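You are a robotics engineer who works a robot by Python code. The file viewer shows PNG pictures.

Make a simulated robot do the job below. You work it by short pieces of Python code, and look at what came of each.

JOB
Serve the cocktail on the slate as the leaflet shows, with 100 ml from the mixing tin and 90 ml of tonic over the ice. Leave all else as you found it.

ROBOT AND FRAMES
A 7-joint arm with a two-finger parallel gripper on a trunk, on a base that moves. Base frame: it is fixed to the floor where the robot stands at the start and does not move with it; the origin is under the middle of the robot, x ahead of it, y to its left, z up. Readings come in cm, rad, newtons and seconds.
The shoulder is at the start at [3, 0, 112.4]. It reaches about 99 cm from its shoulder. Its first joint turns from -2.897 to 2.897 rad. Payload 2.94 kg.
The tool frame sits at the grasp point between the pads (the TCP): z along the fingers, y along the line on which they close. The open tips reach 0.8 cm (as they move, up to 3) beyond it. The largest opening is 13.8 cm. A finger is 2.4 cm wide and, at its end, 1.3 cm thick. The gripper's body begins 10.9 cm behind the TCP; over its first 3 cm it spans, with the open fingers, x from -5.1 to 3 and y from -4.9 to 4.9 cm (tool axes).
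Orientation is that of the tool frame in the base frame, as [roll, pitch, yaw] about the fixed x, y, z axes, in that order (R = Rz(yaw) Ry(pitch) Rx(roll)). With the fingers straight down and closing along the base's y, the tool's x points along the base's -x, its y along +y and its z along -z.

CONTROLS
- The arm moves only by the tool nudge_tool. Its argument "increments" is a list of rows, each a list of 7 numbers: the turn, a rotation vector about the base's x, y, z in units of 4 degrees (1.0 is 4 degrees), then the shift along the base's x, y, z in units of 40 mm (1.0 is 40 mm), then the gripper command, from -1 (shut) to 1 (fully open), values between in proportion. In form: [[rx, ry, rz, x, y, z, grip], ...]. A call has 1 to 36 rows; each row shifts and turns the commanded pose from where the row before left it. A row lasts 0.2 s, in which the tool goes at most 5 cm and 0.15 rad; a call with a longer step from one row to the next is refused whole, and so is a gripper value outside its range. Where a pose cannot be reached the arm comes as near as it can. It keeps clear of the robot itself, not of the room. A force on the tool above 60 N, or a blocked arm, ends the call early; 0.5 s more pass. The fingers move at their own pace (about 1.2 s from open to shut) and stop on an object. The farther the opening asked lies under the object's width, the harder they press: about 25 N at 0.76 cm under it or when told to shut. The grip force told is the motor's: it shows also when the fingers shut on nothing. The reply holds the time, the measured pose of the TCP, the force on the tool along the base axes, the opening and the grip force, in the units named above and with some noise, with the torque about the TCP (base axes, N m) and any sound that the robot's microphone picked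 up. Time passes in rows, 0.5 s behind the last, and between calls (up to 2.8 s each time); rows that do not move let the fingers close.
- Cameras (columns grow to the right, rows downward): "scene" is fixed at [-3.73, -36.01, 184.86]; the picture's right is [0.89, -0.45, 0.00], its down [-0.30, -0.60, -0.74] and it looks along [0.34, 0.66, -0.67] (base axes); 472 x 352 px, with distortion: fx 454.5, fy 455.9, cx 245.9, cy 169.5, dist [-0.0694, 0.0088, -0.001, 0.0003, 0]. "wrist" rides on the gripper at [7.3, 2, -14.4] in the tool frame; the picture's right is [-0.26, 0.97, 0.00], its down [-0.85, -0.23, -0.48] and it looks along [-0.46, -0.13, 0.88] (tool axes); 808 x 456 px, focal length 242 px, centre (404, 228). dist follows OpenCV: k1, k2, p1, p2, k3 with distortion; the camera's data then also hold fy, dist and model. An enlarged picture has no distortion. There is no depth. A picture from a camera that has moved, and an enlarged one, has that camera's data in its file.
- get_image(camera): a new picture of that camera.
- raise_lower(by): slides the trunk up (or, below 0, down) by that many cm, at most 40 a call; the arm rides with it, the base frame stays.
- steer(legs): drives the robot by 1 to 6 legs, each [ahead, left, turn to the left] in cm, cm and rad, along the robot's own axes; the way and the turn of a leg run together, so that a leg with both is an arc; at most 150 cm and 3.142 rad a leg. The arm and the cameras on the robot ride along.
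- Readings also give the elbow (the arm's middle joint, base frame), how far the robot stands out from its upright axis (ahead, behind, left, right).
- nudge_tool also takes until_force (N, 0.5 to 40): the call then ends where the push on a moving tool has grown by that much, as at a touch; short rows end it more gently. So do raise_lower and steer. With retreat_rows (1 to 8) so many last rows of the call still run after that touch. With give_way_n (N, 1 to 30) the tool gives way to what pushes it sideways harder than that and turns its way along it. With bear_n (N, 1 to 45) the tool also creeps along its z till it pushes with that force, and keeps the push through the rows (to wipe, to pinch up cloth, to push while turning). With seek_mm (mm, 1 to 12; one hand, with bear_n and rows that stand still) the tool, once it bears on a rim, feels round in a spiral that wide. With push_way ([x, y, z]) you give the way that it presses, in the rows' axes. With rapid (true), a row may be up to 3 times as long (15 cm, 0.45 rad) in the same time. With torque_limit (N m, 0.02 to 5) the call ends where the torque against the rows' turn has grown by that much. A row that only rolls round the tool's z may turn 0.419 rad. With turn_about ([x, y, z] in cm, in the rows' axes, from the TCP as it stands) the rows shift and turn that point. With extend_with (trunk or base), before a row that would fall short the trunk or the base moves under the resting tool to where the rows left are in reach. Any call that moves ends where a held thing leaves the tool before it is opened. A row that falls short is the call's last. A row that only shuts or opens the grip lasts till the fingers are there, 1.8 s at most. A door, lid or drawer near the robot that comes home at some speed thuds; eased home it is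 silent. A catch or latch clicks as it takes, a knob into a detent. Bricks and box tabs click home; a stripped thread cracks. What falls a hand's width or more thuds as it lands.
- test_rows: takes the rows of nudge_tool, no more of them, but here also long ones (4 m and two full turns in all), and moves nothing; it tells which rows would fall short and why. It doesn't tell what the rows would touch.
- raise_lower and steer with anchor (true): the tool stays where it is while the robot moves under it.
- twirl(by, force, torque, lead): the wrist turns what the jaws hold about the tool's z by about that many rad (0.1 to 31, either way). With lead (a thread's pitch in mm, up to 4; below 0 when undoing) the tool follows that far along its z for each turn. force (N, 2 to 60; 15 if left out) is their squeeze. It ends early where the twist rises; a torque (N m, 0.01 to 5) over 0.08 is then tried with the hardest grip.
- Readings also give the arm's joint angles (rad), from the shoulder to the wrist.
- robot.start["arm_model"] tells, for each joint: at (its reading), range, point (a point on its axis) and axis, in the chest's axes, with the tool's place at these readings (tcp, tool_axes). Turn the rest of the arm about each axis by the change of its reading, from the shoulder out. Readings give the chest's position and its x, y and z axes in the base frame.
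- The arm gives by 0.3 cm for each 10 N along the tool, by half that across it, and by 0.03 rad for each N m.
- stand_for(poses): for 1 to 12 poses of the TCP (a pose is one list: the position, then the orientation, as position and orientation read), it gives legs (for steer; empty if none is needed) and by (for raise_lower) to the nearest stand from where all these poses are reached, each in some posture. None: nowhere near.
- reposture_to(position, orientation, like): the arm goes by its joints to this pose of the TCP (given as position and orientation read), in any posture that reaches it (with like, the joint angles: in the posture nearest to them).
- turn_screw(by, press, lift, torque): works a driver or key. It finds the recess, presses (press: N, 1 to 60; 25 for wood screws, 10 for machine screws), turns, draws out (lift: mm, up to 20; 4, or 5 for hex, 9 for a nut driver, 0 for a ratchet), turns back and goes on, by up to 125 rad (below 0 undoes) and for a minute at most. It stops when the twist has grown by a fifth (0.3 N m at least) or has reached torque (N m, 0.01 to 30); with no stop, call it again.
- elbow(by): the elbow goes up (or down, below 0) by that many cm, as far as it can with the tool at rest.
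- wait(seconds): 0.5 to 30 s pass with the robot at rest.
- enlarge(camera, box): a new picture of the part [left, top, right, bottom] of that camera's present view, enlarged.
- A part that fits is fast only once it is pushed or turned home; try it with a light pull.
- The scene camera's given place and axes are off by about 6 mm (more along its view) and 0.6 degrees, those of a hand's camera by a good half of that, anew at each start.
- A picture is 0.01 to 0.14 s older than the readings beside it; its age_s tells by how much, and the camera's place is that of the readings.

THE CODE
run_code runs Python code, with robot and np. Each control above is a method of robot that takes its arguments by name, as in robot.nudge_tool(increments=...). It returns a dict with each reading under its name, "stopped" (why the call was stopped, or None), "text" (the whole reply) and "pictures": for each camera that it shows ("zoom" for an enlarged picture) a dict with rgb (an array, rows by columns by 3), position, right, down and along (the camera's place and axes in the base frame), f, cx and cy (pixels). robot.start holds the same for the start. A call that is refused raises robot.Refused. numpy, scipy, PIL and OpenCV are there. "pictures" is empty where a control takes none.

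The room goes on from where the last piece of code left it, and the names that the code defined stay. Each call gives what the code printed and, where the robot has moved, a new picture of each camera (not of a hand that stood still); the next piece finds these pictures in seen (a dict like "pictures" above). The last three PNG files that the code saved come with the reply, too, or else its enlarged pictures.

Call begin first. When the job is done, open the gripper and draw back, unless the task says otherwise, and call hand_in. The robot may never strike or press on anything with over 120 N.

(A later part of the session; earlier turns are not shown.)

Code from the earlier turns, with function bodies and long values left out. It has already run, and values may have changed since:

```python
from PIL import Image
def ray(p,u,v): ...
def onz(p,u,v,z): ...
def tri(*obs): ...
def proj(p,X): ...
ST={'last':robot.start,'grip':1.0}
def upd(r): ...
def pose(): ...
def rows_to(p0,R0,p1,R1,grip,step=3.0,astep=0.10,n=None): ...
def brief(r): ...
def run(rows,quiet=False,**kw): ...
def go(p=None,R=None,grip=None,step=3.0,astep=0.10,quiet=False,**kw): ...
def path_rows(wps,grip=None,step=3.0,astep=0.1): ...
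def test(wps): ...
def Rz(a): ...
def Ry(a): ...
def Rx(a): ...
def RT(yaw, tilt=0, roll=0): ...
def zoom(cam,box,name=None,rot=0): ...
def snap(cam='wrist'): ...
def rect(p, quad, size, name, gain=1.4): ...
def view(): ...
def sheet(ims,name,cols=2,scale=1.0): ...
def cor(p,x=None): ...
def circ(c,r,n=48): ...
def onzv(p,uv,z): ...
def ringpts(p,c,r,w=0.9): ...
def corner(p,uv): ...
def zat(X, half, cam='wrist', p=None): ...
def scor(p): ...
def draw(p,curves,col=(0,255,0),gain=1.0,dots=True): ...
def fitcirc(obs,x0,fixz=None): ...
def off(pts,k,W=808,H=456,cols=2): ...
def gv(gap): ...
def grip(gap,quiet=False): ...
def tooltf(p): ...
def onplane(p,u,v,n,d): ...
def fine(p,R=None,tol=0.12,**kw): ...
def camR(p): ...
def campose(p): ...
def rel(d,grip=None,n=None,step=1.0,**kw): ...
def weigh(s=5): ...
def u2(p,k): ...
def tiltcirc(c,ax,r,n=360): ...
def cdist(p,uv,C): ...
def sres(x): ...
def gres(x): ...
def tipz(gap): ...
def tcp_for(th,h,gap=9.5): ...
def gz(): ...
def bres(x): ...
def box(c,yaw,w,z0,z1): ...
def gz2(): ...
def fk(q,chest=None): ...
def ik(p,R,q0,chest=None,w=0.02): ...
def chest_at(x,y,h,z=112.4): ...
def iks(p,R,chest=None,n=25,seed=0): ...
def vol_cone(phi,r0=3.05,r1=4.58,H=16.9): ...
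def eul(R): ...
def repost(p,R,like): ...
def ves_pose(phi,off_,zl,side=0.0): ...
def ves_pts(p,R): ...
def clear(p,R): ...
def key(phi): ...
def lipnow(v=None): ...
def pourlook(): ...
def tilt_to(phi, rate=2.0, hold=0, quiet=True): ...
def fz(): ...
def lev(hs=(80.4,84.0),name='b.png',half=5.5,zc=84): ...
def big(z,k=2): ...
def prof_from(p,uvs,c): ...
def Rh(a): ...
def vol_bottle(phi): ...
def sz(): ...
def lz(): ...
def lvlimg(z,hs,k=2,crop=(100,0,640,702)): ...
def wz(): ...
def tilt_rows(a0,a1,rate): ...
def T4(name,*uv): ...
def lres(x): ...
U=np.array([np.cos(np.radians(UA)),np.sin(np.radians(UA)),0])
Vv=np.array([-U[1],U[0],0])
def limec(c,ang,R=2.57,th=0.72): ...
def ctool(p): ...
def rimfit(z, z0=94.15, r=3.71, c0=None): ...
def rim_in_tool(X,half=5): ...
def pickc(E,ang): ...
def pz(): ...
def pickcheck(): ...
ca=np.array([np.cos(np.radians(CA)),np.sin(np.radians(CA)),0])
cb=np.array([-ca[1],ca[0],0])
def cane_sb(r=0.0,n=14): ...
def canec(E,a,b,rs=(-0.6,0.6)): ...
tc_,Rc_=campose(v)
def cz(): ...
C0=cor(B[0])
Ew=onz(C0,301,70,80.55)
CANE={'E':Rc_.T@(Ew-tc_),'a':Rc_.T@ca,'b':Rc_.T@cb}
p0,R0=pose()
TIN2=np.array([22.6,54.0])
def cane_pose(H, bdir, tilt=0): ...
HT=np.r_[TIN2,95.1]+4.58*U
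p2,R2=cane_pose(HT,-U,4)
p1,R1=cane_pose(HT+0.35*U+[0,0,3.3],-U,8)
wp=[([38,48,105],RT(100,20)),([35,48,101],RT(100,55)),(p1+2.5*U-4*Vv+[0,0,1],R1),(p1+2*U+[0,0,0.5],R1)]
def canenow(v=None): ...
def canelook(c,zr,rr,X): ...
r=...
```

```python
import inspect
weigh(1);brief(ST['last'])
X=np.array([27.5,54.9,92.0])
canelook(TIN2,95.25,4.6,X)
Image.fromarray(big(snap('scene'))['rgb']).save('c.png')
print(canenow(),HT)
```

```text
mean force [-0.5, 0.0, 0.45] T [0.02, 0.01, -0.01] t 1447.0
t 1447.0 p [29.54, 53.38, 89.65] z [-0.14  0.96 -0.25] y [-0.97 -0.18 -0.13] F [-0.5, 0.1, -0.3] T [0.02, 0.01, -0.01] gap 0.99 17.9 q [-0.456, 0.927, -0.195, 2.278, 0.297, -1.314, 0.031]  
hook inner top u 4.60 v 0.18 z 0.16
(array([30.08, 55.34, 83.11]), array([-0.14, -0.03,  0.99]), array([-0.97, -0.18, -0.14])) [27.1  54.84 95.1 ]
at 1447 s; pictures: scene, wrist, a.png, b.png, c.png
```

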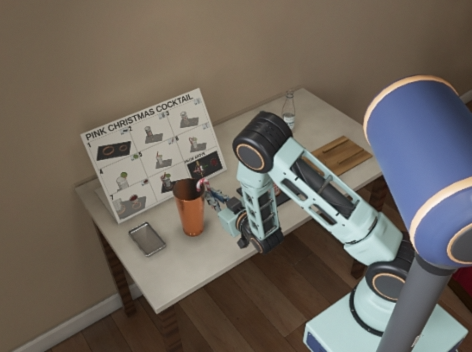

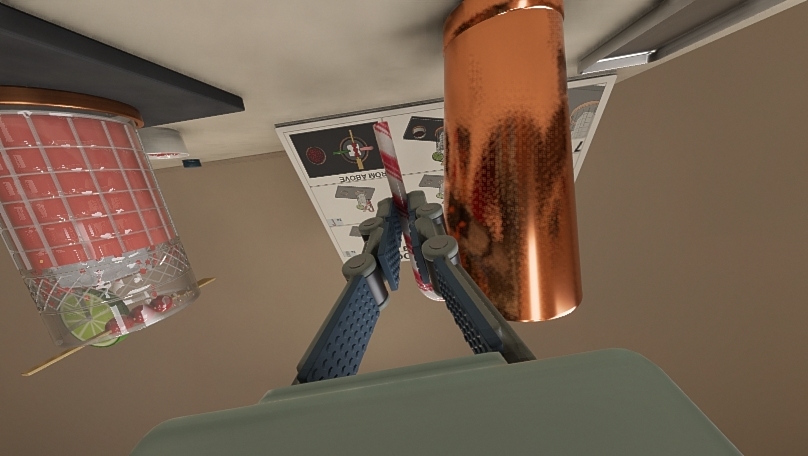

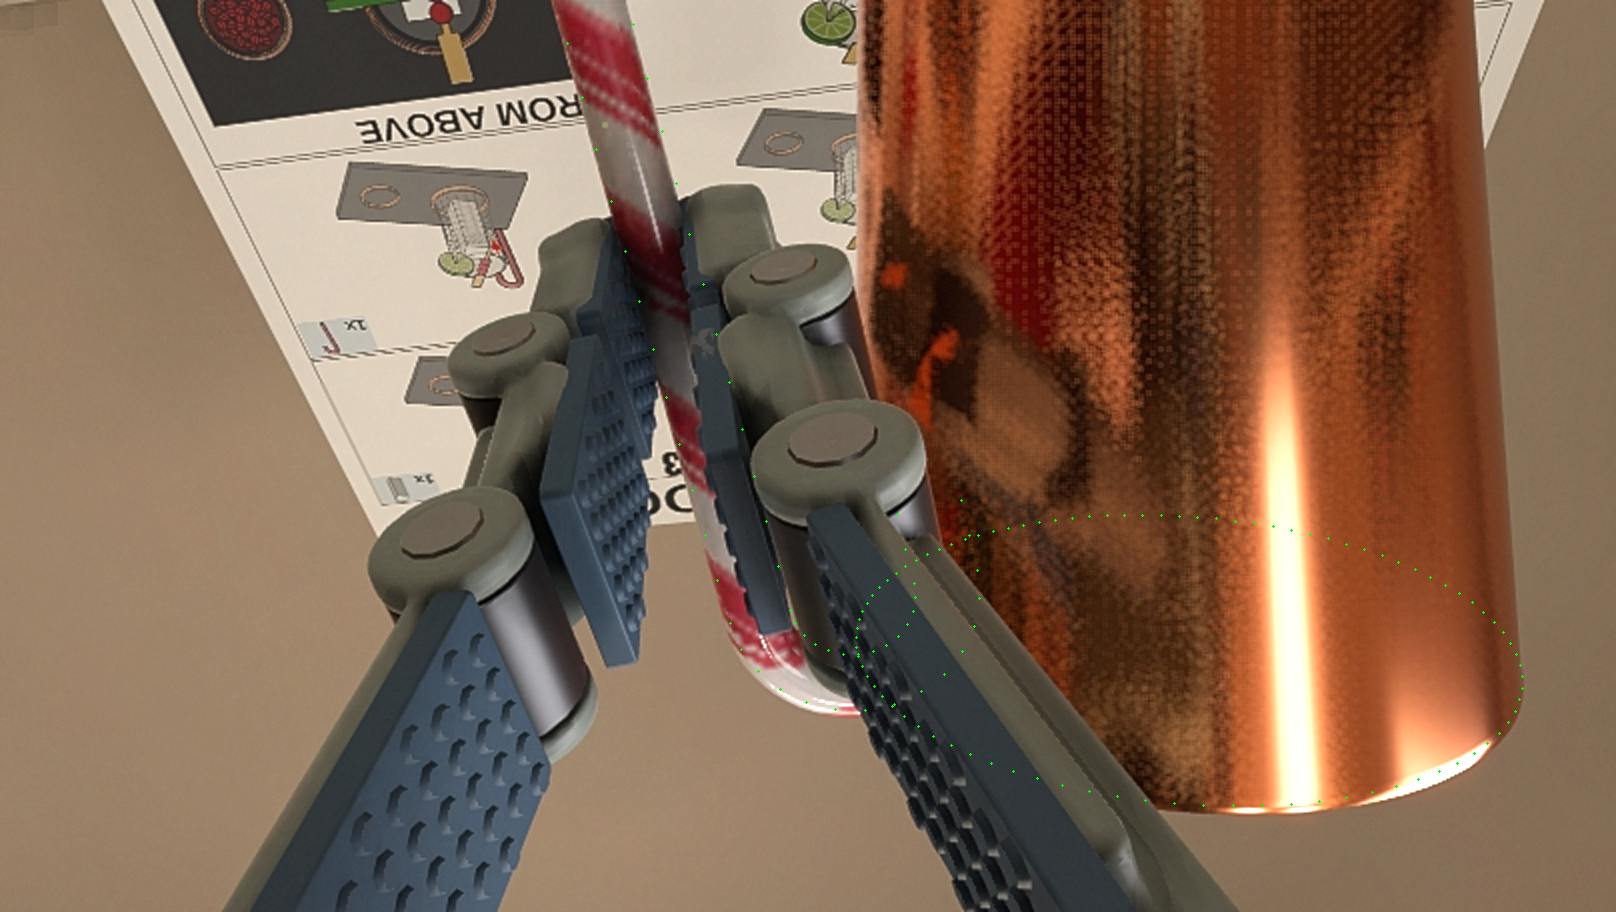

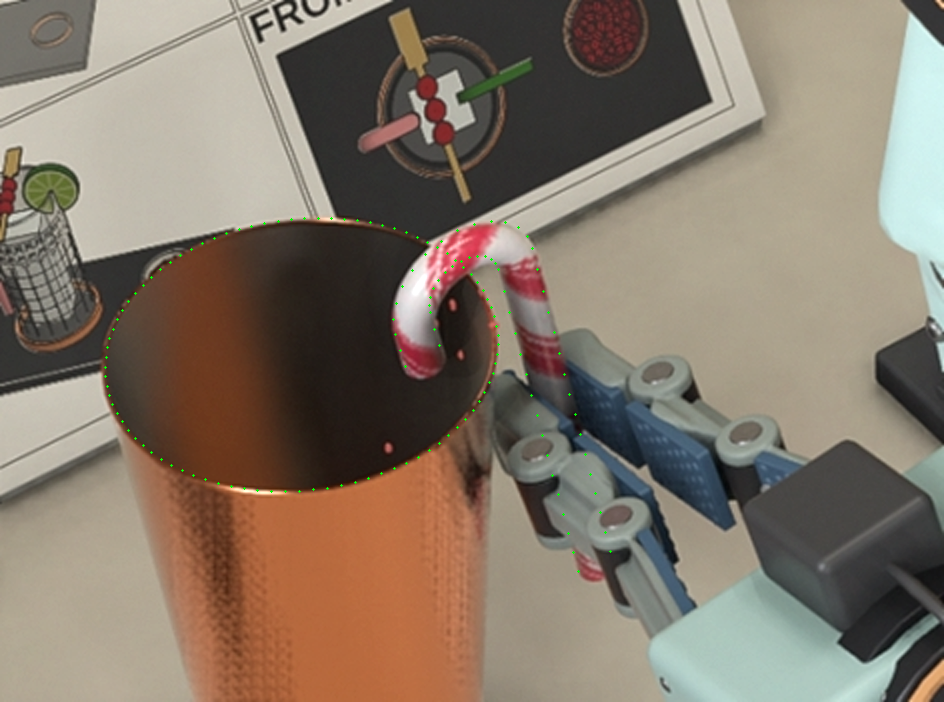

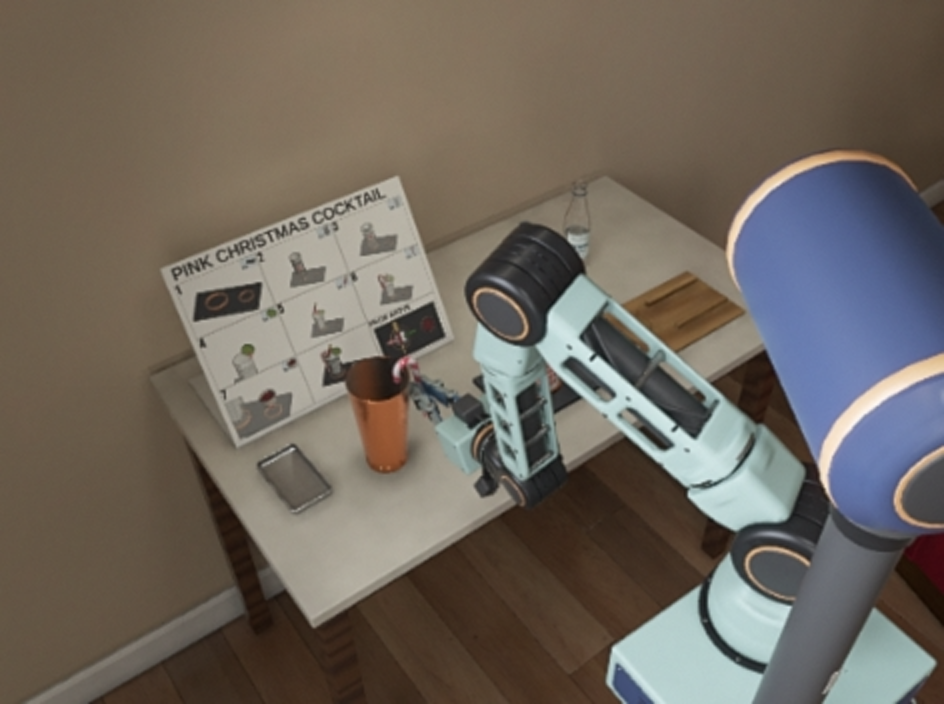

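```python
grip(1.65)
weigh(1);brief(ST['last'])
canelook(TIN2,95.25,4.6,X)
```

```text
t 1448.0 p [29.55, 53.38, 89.65] z [-0.14  0.96 -0.26] y [-0.97 -0.18 -0.14] F [-0.4, -0.6, -0.2] T [-0.02, 0.01, -0.02] gap 1.65 0.0 q [-0.456, 0.927, -0.195, 2.278, 0.297, -1.314, 0.031]  
mean force [0.21, -0.26, -0.05] T [0.02, -0.02, 0.01] t 1449.0
t 1449.0 p [29.53, 53.38, 89.66] z [-0.14  0.96 -0.25] y [-0.97 -0.18 -0.13] F [0.6, 0.1, 0.5] T [0.02, -0.02, 0.01] gap 1.65 0.2 q [-0.456, 0.927, -0.195, 2.278, 0.297, -1.314, 0.031]  
hook inner top u 4.60 v 0.18 z 0.16
at 1450 s; pictures: scene, wrist, a.png, b.png
```

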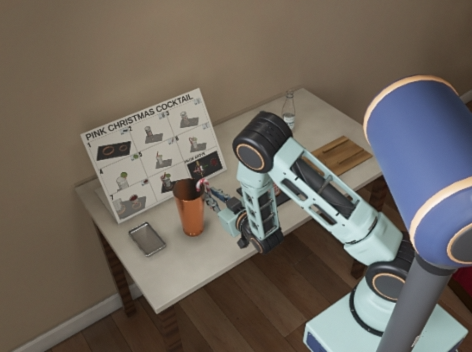

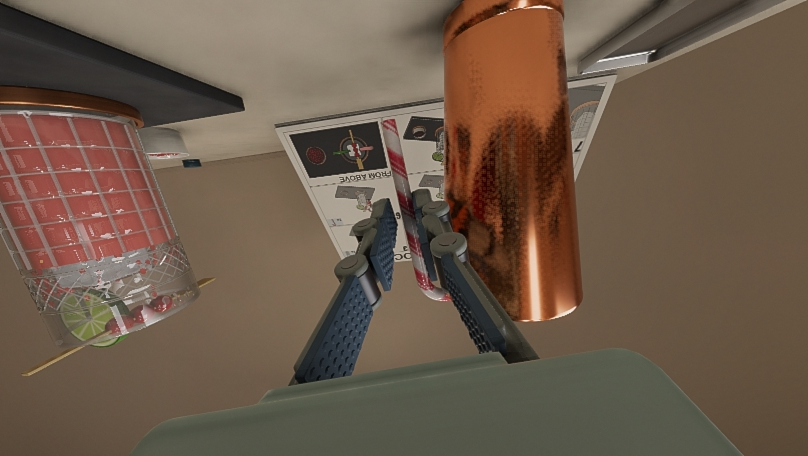

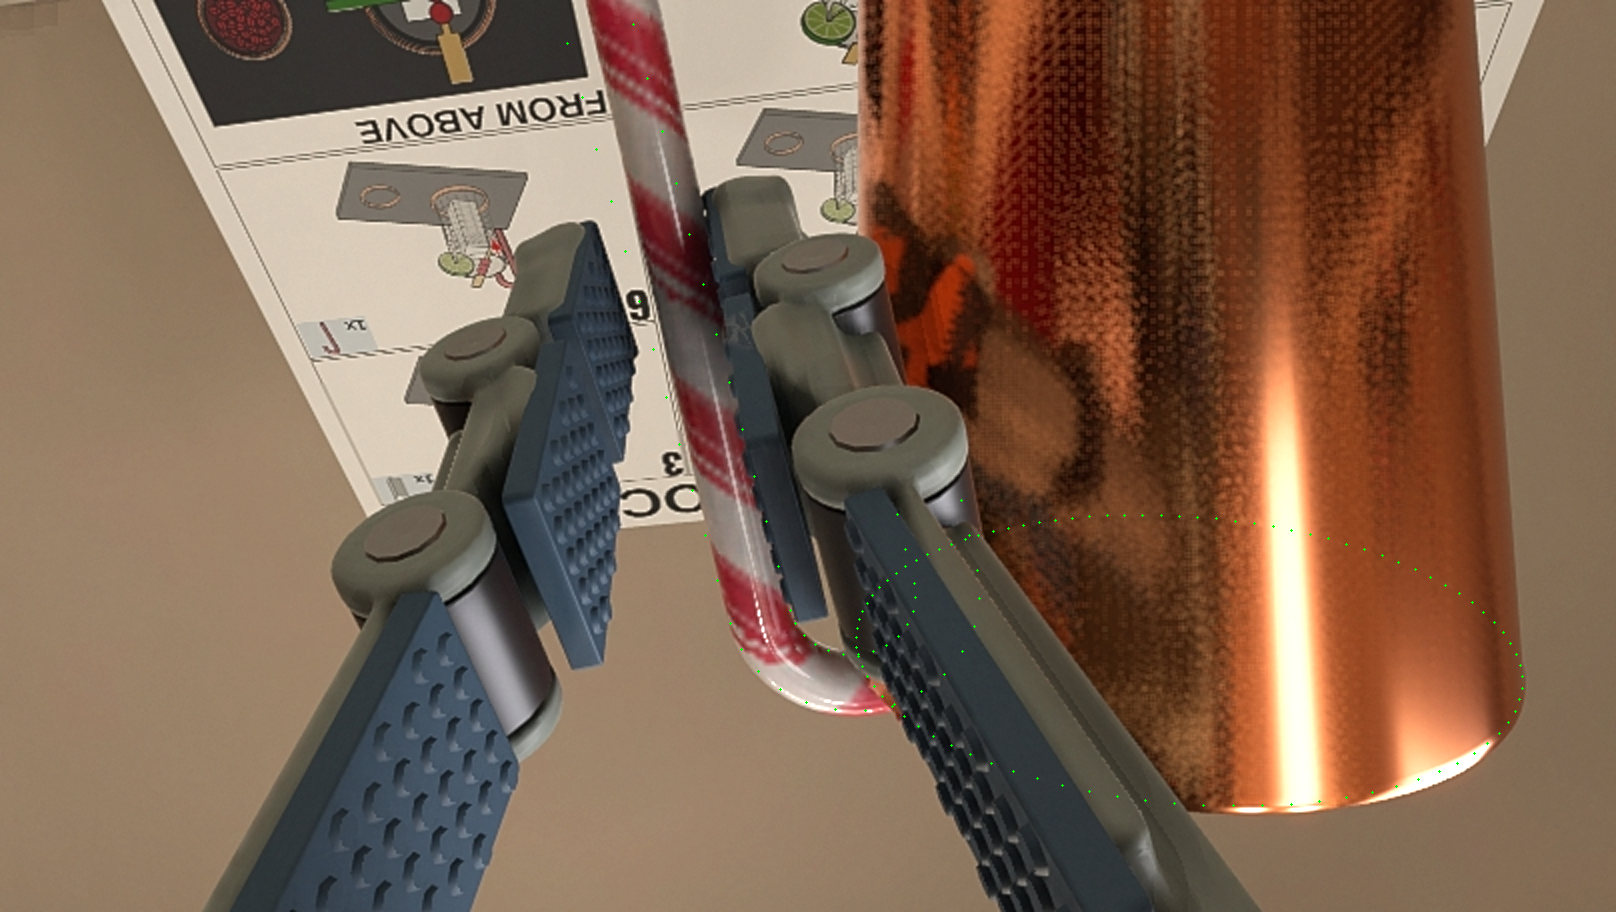

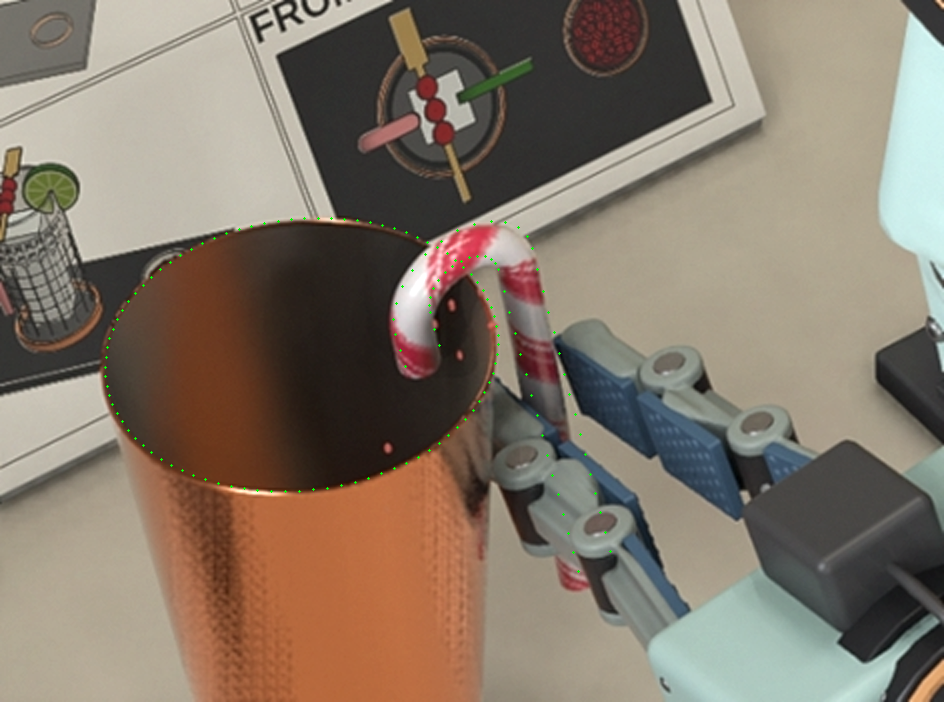

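```python
p,R=pose()
d=-Vv*1.0 if len(Vv)==3 else -np.r_[Vv,0]
print(d)
rel(d*2.5,step=0.12)
weigh(1)
Image.fromarray(big(zat(X,7))['rgb']).save('a.png');Image.fromarray(big(zat(X,8,'scene'))['rgb']).save('b.png')
```

```text
[ 0.18 -0.98 -0.  ]
t 1454.0 p [29.87, 50.85, 89.58] z [-0.14  0.96 -0.25] y [-0.97 -0.18 -0.13] F [-0.3, 0.1, 0.8] T [-0.04, 0.02, -0.02] gap 1.65 0.2 q [-0.471, 0.925, -0.182, 2.347, 0.319, -1.381, 0.042]  
mean force [0.07, -0.1, 0.09] T [0.01, -0.03, 0.02] t 1455.0
at 1455 s; pictures: scene, wrist, a.png, b.png
```

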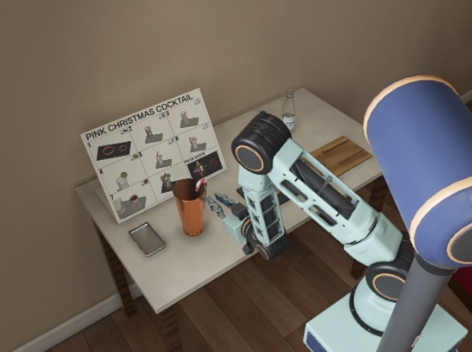

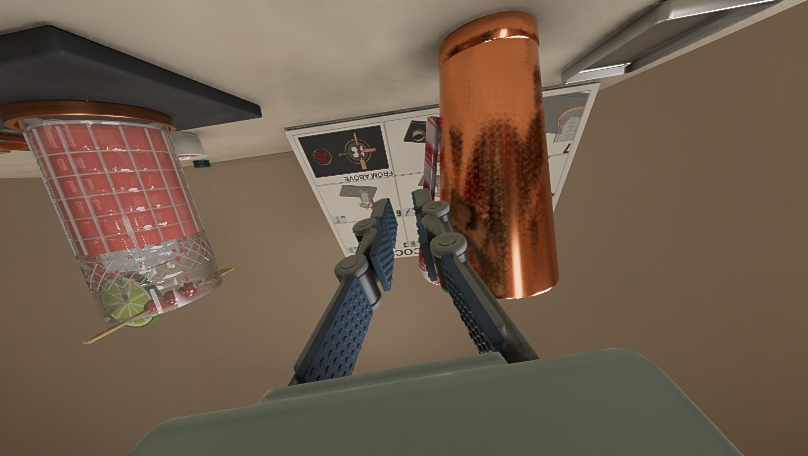

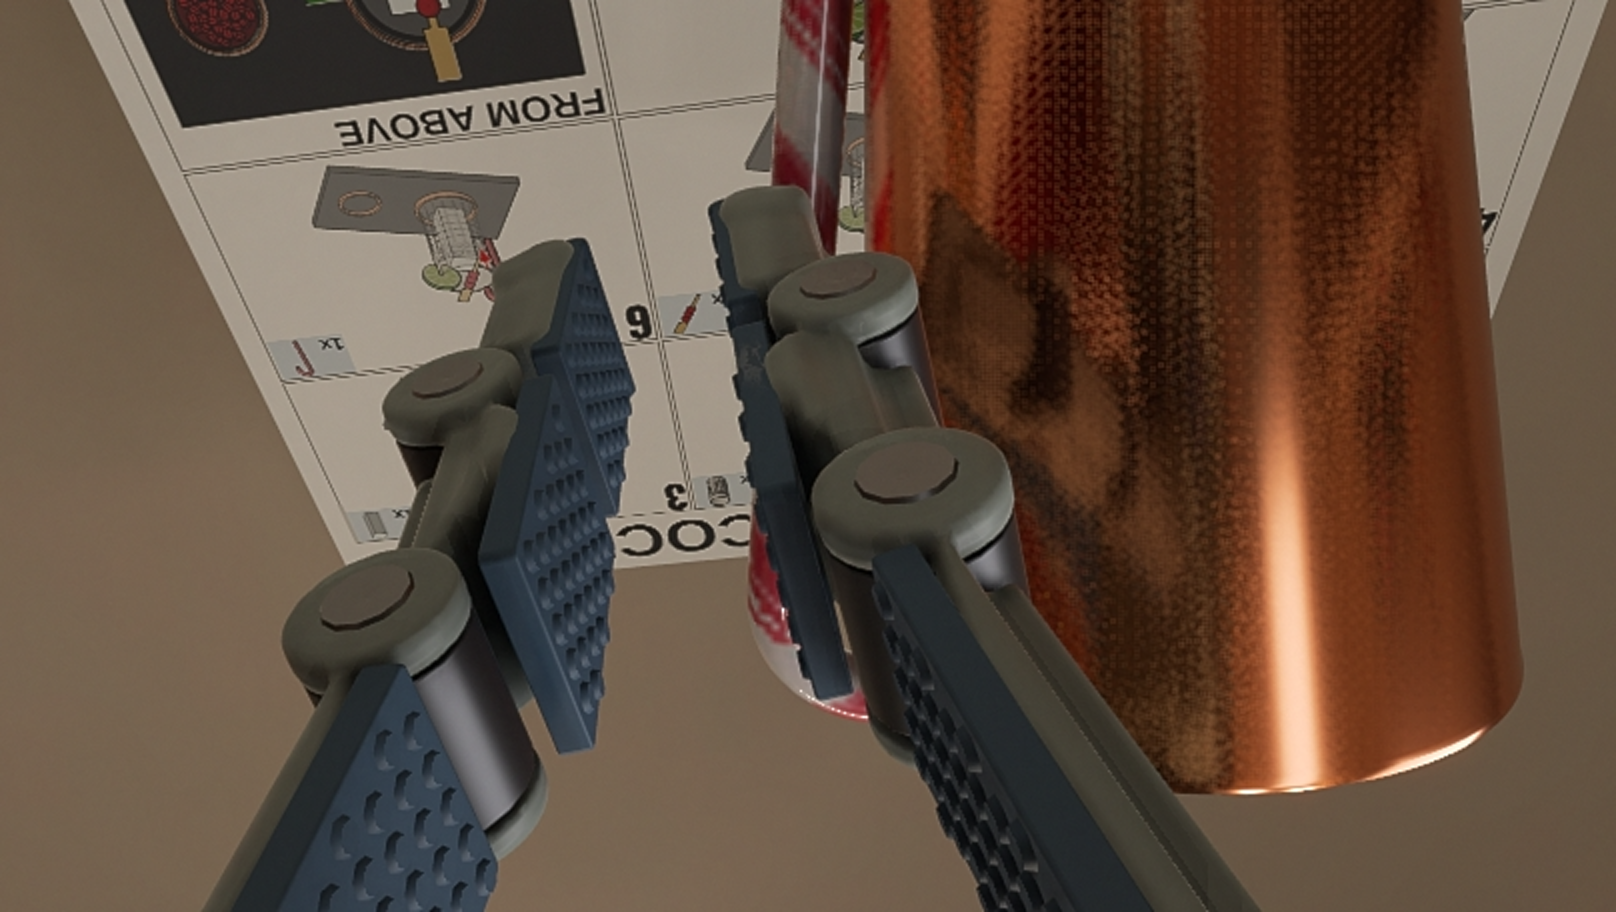

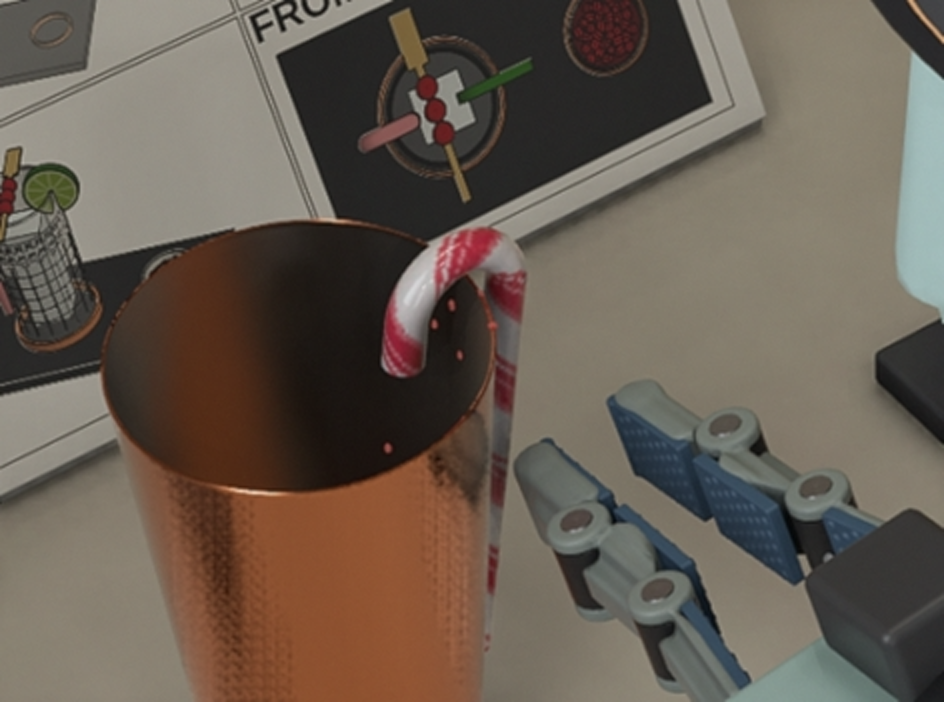

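```python
rel(-Vv*3+U*1.0,step=0.6)
p,R=pose()
go(p+[0,0,8],R,grip=gv(7),step=1.5)
weigh(0.5)
X=np.array([27.5,54.9,90.5])
v1=view();z1=zat(X,8.5,p=v1);s1=zat(X+[0,0,2],7,'scene')
Image.fromarray(big(z1)['rgb']).save('a.png');Image.fromarray(big(s1)['rgb']).save('b.png')
```

```text
t 1456.5 p [31.63, 48.17, 89.62] z [-0.14  0.96 -0.26] y [-0.97 -0.18 -0.13] F [-0.6, 0.7, -0.4] T [-0.01, 0.04, 0.0] gap 1.65 0.1 q [-0.469, 0.934, -0.18, 2.436, 0.314, -1.473, 0.073]  
t 1458.2 p [31.66, 48.18, 97.49] z [-0.14  0.96 -0.26] y [-0.97 -0.18 -0.14] F [0.0, 0.0, 0.5] T [-0.02, -0.01, 0.0] gap 7.04 0.0 q [-0.489, 0.637, -0.216, 2.534, 0.283, -1.292, -0.007]  
mean force [-0.03, 0.14, 0.1] T [-0.03, -0.04, 0.02] t 1458.7
at 1459 s; pictures: scene, wrist, a.png, b.png
```

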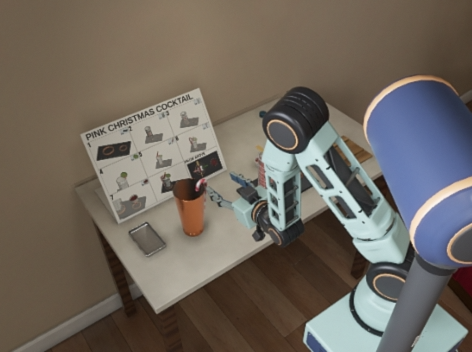

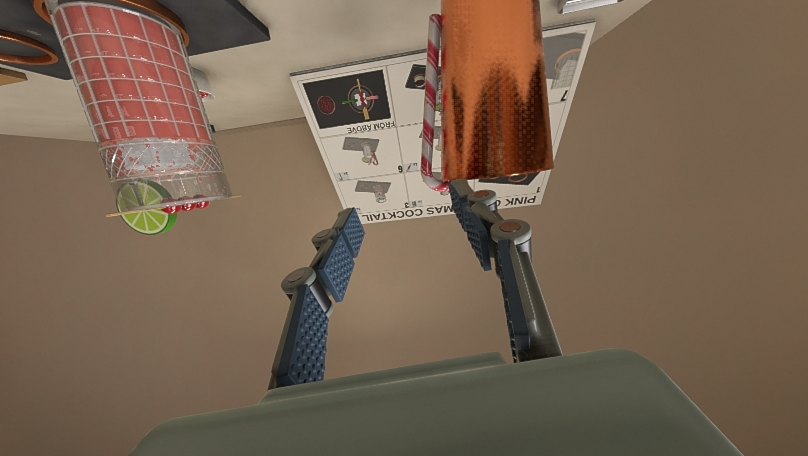

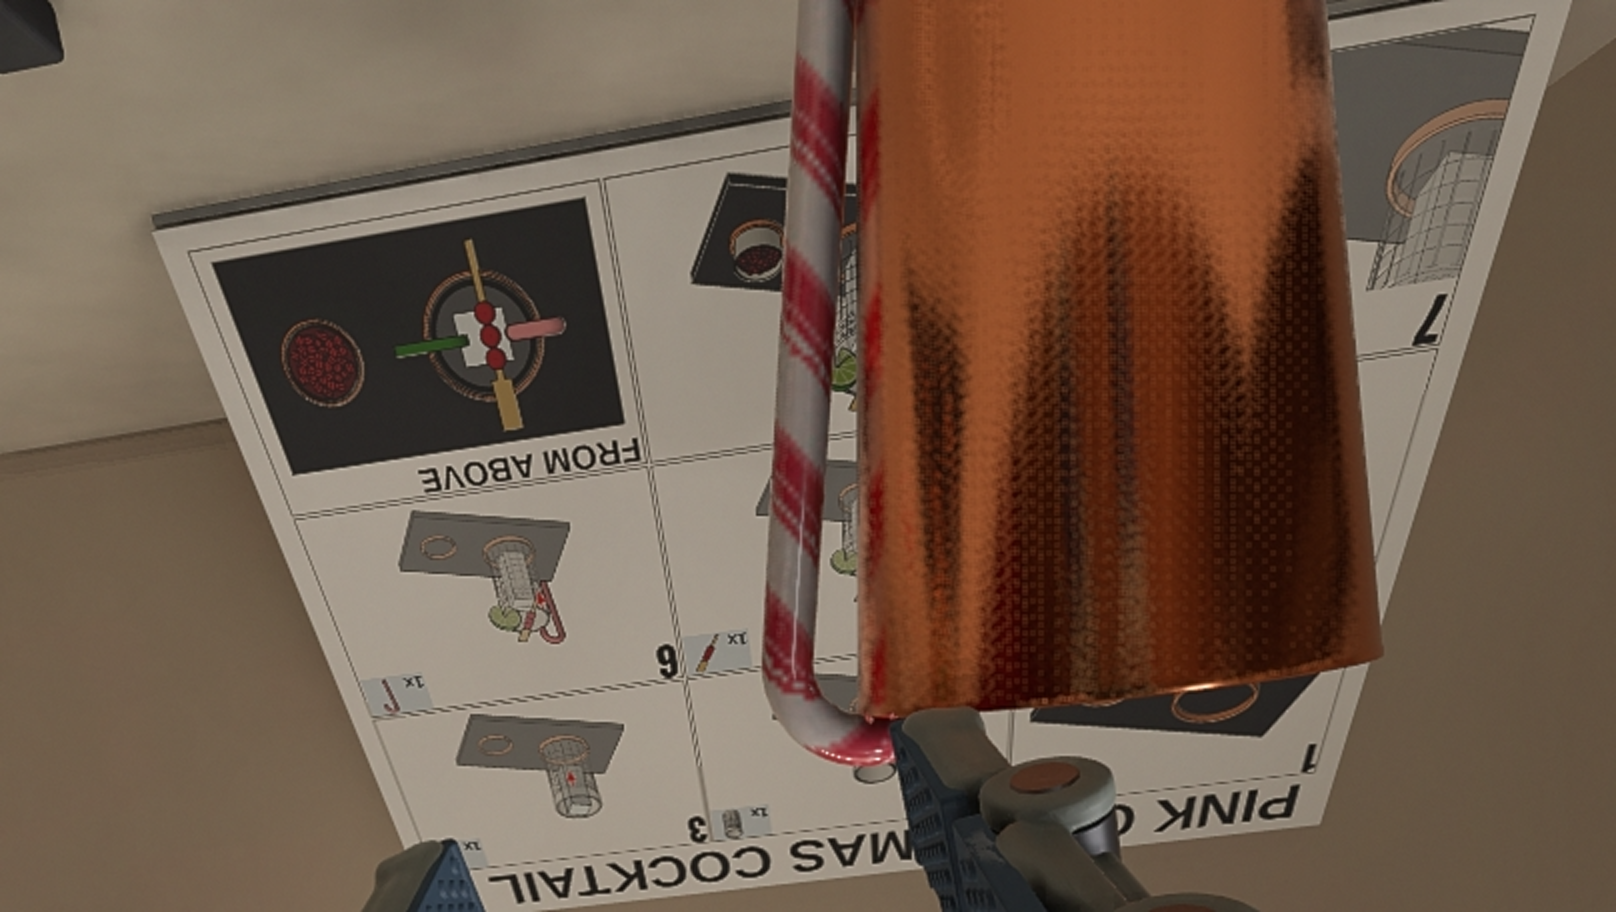

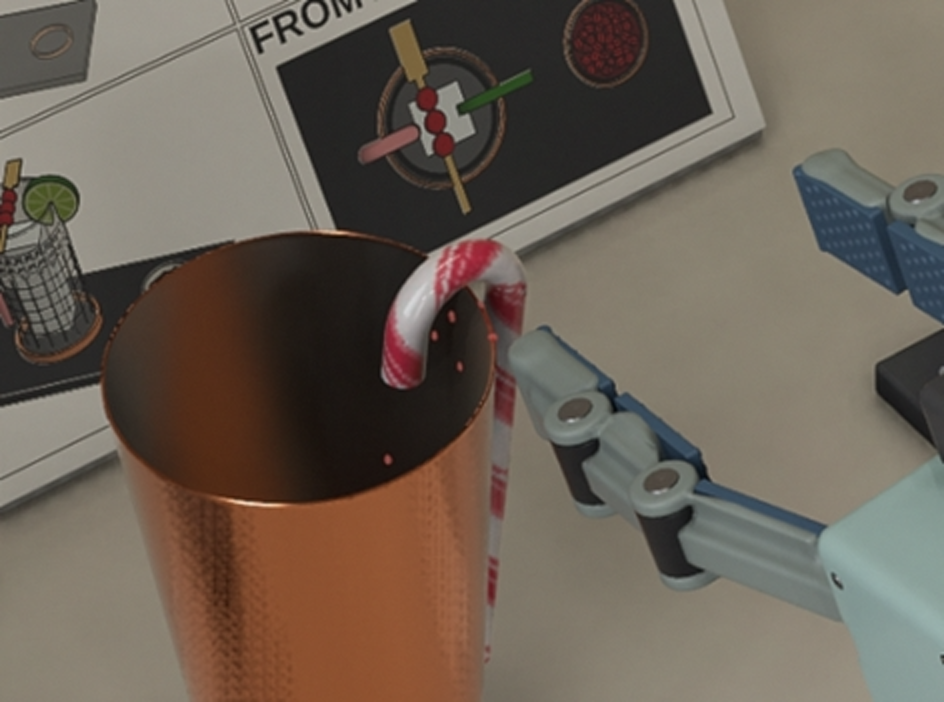

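```python
p,R=pose()
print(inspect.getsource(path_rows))
print([ (j['range']) for j in robot.start['arm_model']['joints']] if 'joints' in robot.start['arm_model'] else robot.start['arm_model'])
w=[(p+[0,0,9],R,gv(7)),(np.array([29,53,106.]),RT(100.6),gv(7)),(np.array([28.6,55,106.]),RT(10.6),gv(7))]
test(w)
```

```text
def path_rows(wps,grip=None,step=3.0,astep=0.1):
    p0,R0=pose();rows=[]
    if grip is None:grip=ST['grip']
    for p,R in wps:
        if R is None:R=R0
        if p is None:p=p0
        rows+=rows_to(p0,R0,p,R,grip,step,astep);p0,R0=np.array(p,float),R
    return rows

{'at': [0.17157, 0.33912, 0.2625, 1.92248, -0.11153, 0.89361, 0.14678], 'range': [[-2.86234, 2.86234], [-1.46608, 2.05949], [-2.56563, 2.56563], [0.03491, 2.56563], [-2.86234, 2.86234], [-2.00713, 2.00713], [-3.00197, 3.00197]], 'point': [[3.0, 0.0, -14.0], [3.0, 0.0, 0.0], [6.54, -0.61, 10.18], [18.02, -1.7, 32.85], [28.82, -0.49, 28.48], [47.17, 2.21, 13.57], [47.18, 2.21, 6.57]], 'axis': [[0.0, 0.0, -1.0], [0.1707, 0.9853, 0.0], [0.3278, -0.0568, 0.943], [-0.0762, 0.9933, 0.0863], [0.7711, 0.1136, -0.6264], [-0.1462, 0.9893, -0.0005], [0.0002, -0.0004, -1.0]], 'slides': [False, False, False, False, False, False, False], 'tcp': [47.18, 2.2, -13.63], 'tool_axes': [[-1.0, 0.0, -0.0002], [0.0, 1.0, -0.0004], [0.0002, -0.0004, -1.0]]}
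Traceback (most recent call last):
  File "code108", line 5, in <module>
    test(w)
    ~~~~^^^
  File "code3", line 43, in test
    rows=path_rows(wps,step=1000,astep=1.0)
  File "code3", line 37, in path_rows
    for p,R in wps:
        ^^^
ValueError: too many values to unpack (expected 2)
at 1459 s; pictures: none, as the robot has not moved
```

```python
w=[(p+[0,0,9],R),(np.array([29,53,106.]),RT(100.6)),(np.array([28.6,55,106.]),RT(10.6))]
test(w)
for yaw,P in [(10.6,[28.6,55,97]),(100.6,[35,55,112]),(190.6,[45.5,56.5,97])]:
    print(ik(np.array(P,float),RT(yaw),np.array([-0.4,0.2,0,1.7,0,1.3,0])))
```

```text
every row is in reach
(array([-0.39,  0.78, -0.4 ,  1.28,  0.3 ,  1.14,  1.5 ]), np.float64(3.430731305541239e-05))
(array([-0.11,  0.6 , -0.11,  1.1 ,  0.06,  1.45, -0.02]), np.float64(3.151448368243426e-05))
(array([ 0.27,  0.72,  0.21,  1.35, -0.16,  1.09, -1.64]), np.float64(3.8199982765972725e-05))
at 1459 s; pictures: scene, wrist
```

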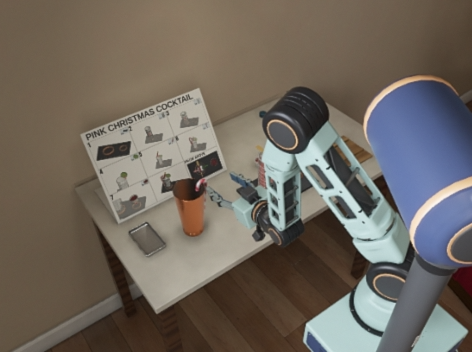

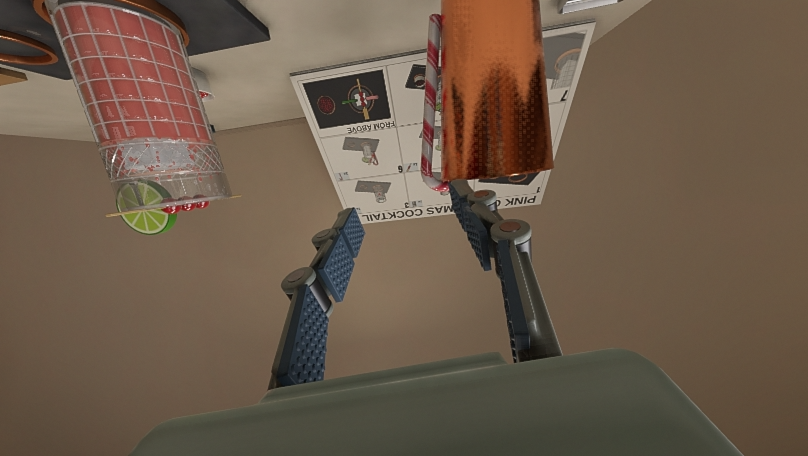

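```python
go(p+[0,0,9],R,step=1.5)
weigh(0.5)
X=np.array([27.5,54.9,93.5])
v2=view();z2=zat(X,7,p=v2)
go(np.array([31,53,104.]),RT(100.6),step=1.5,astep=0.07)
weigh(0.5)
v3=view();z3=zat(X,6,p=v3)
go(np.array([28.8,55.2,104.]),RT(10.6),step=1.5,astep=0.08)
weigh(0.5)
v4=view();z4=zat(X,6,p=v4)
Image.fromarray(big(z2)['rgb']).save('a.png');Image.fromarray(big(z3)['rgb']).save('b.png');Image.fromarray(big(z4)['rgb']).save('c.png')
```

```text
t 1460.9 p [31.37, 48.26, 106.43] z [-0.14  0.96 -0.26] y [-0.97 -0.18 -0.14] F [-0.2, -0.2, -0.1] T [0.0, -0.05, -0.01] gap 7.04 0.1 q [-0.517, 0.291, -0.251, 2.562, 0.3, -1.007, -0.159]  
mean force [-0.08, -0.18, -0.11] T [0.0, -0.01, 0.02] t 1461.4
t 1467.1 p [31.11, 52.93, 104.0] z [ 0.01 -0.01 -1.  ] y [-0.98 -0.18 -0.  ] F [0.5, -0.4, 0.3] T [0.02, 0.01, 0.0] gap 7.04 0.0 q [-0.565, 0.71, -0.747, 1.319, 0.473, 1.299, -0.213]  
mean force [0.12, -0.16, -0.14] T [0.02, 0.01, 0.01] t 1467.6
t 1472.4 p [28.87, 55.11, 104.13] z [ 0.01  0.   -1.  ] y [-0.19  0.98 -0.  ] F [0.1, 0.0, 1.0] T [-0.01, -0.01, 0.03] gap 7.04 0.1 q [-0.654, 0.883, -1.004, 1.182, 0.71, 1.424, 1.279]  
mean force [-0.15, -0.08, 0.58] T [-0.03, -0.01, -0.02] t 1472.9
at 1473 s; pictures: scene, wrist, a.png, b.png, c.png
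```

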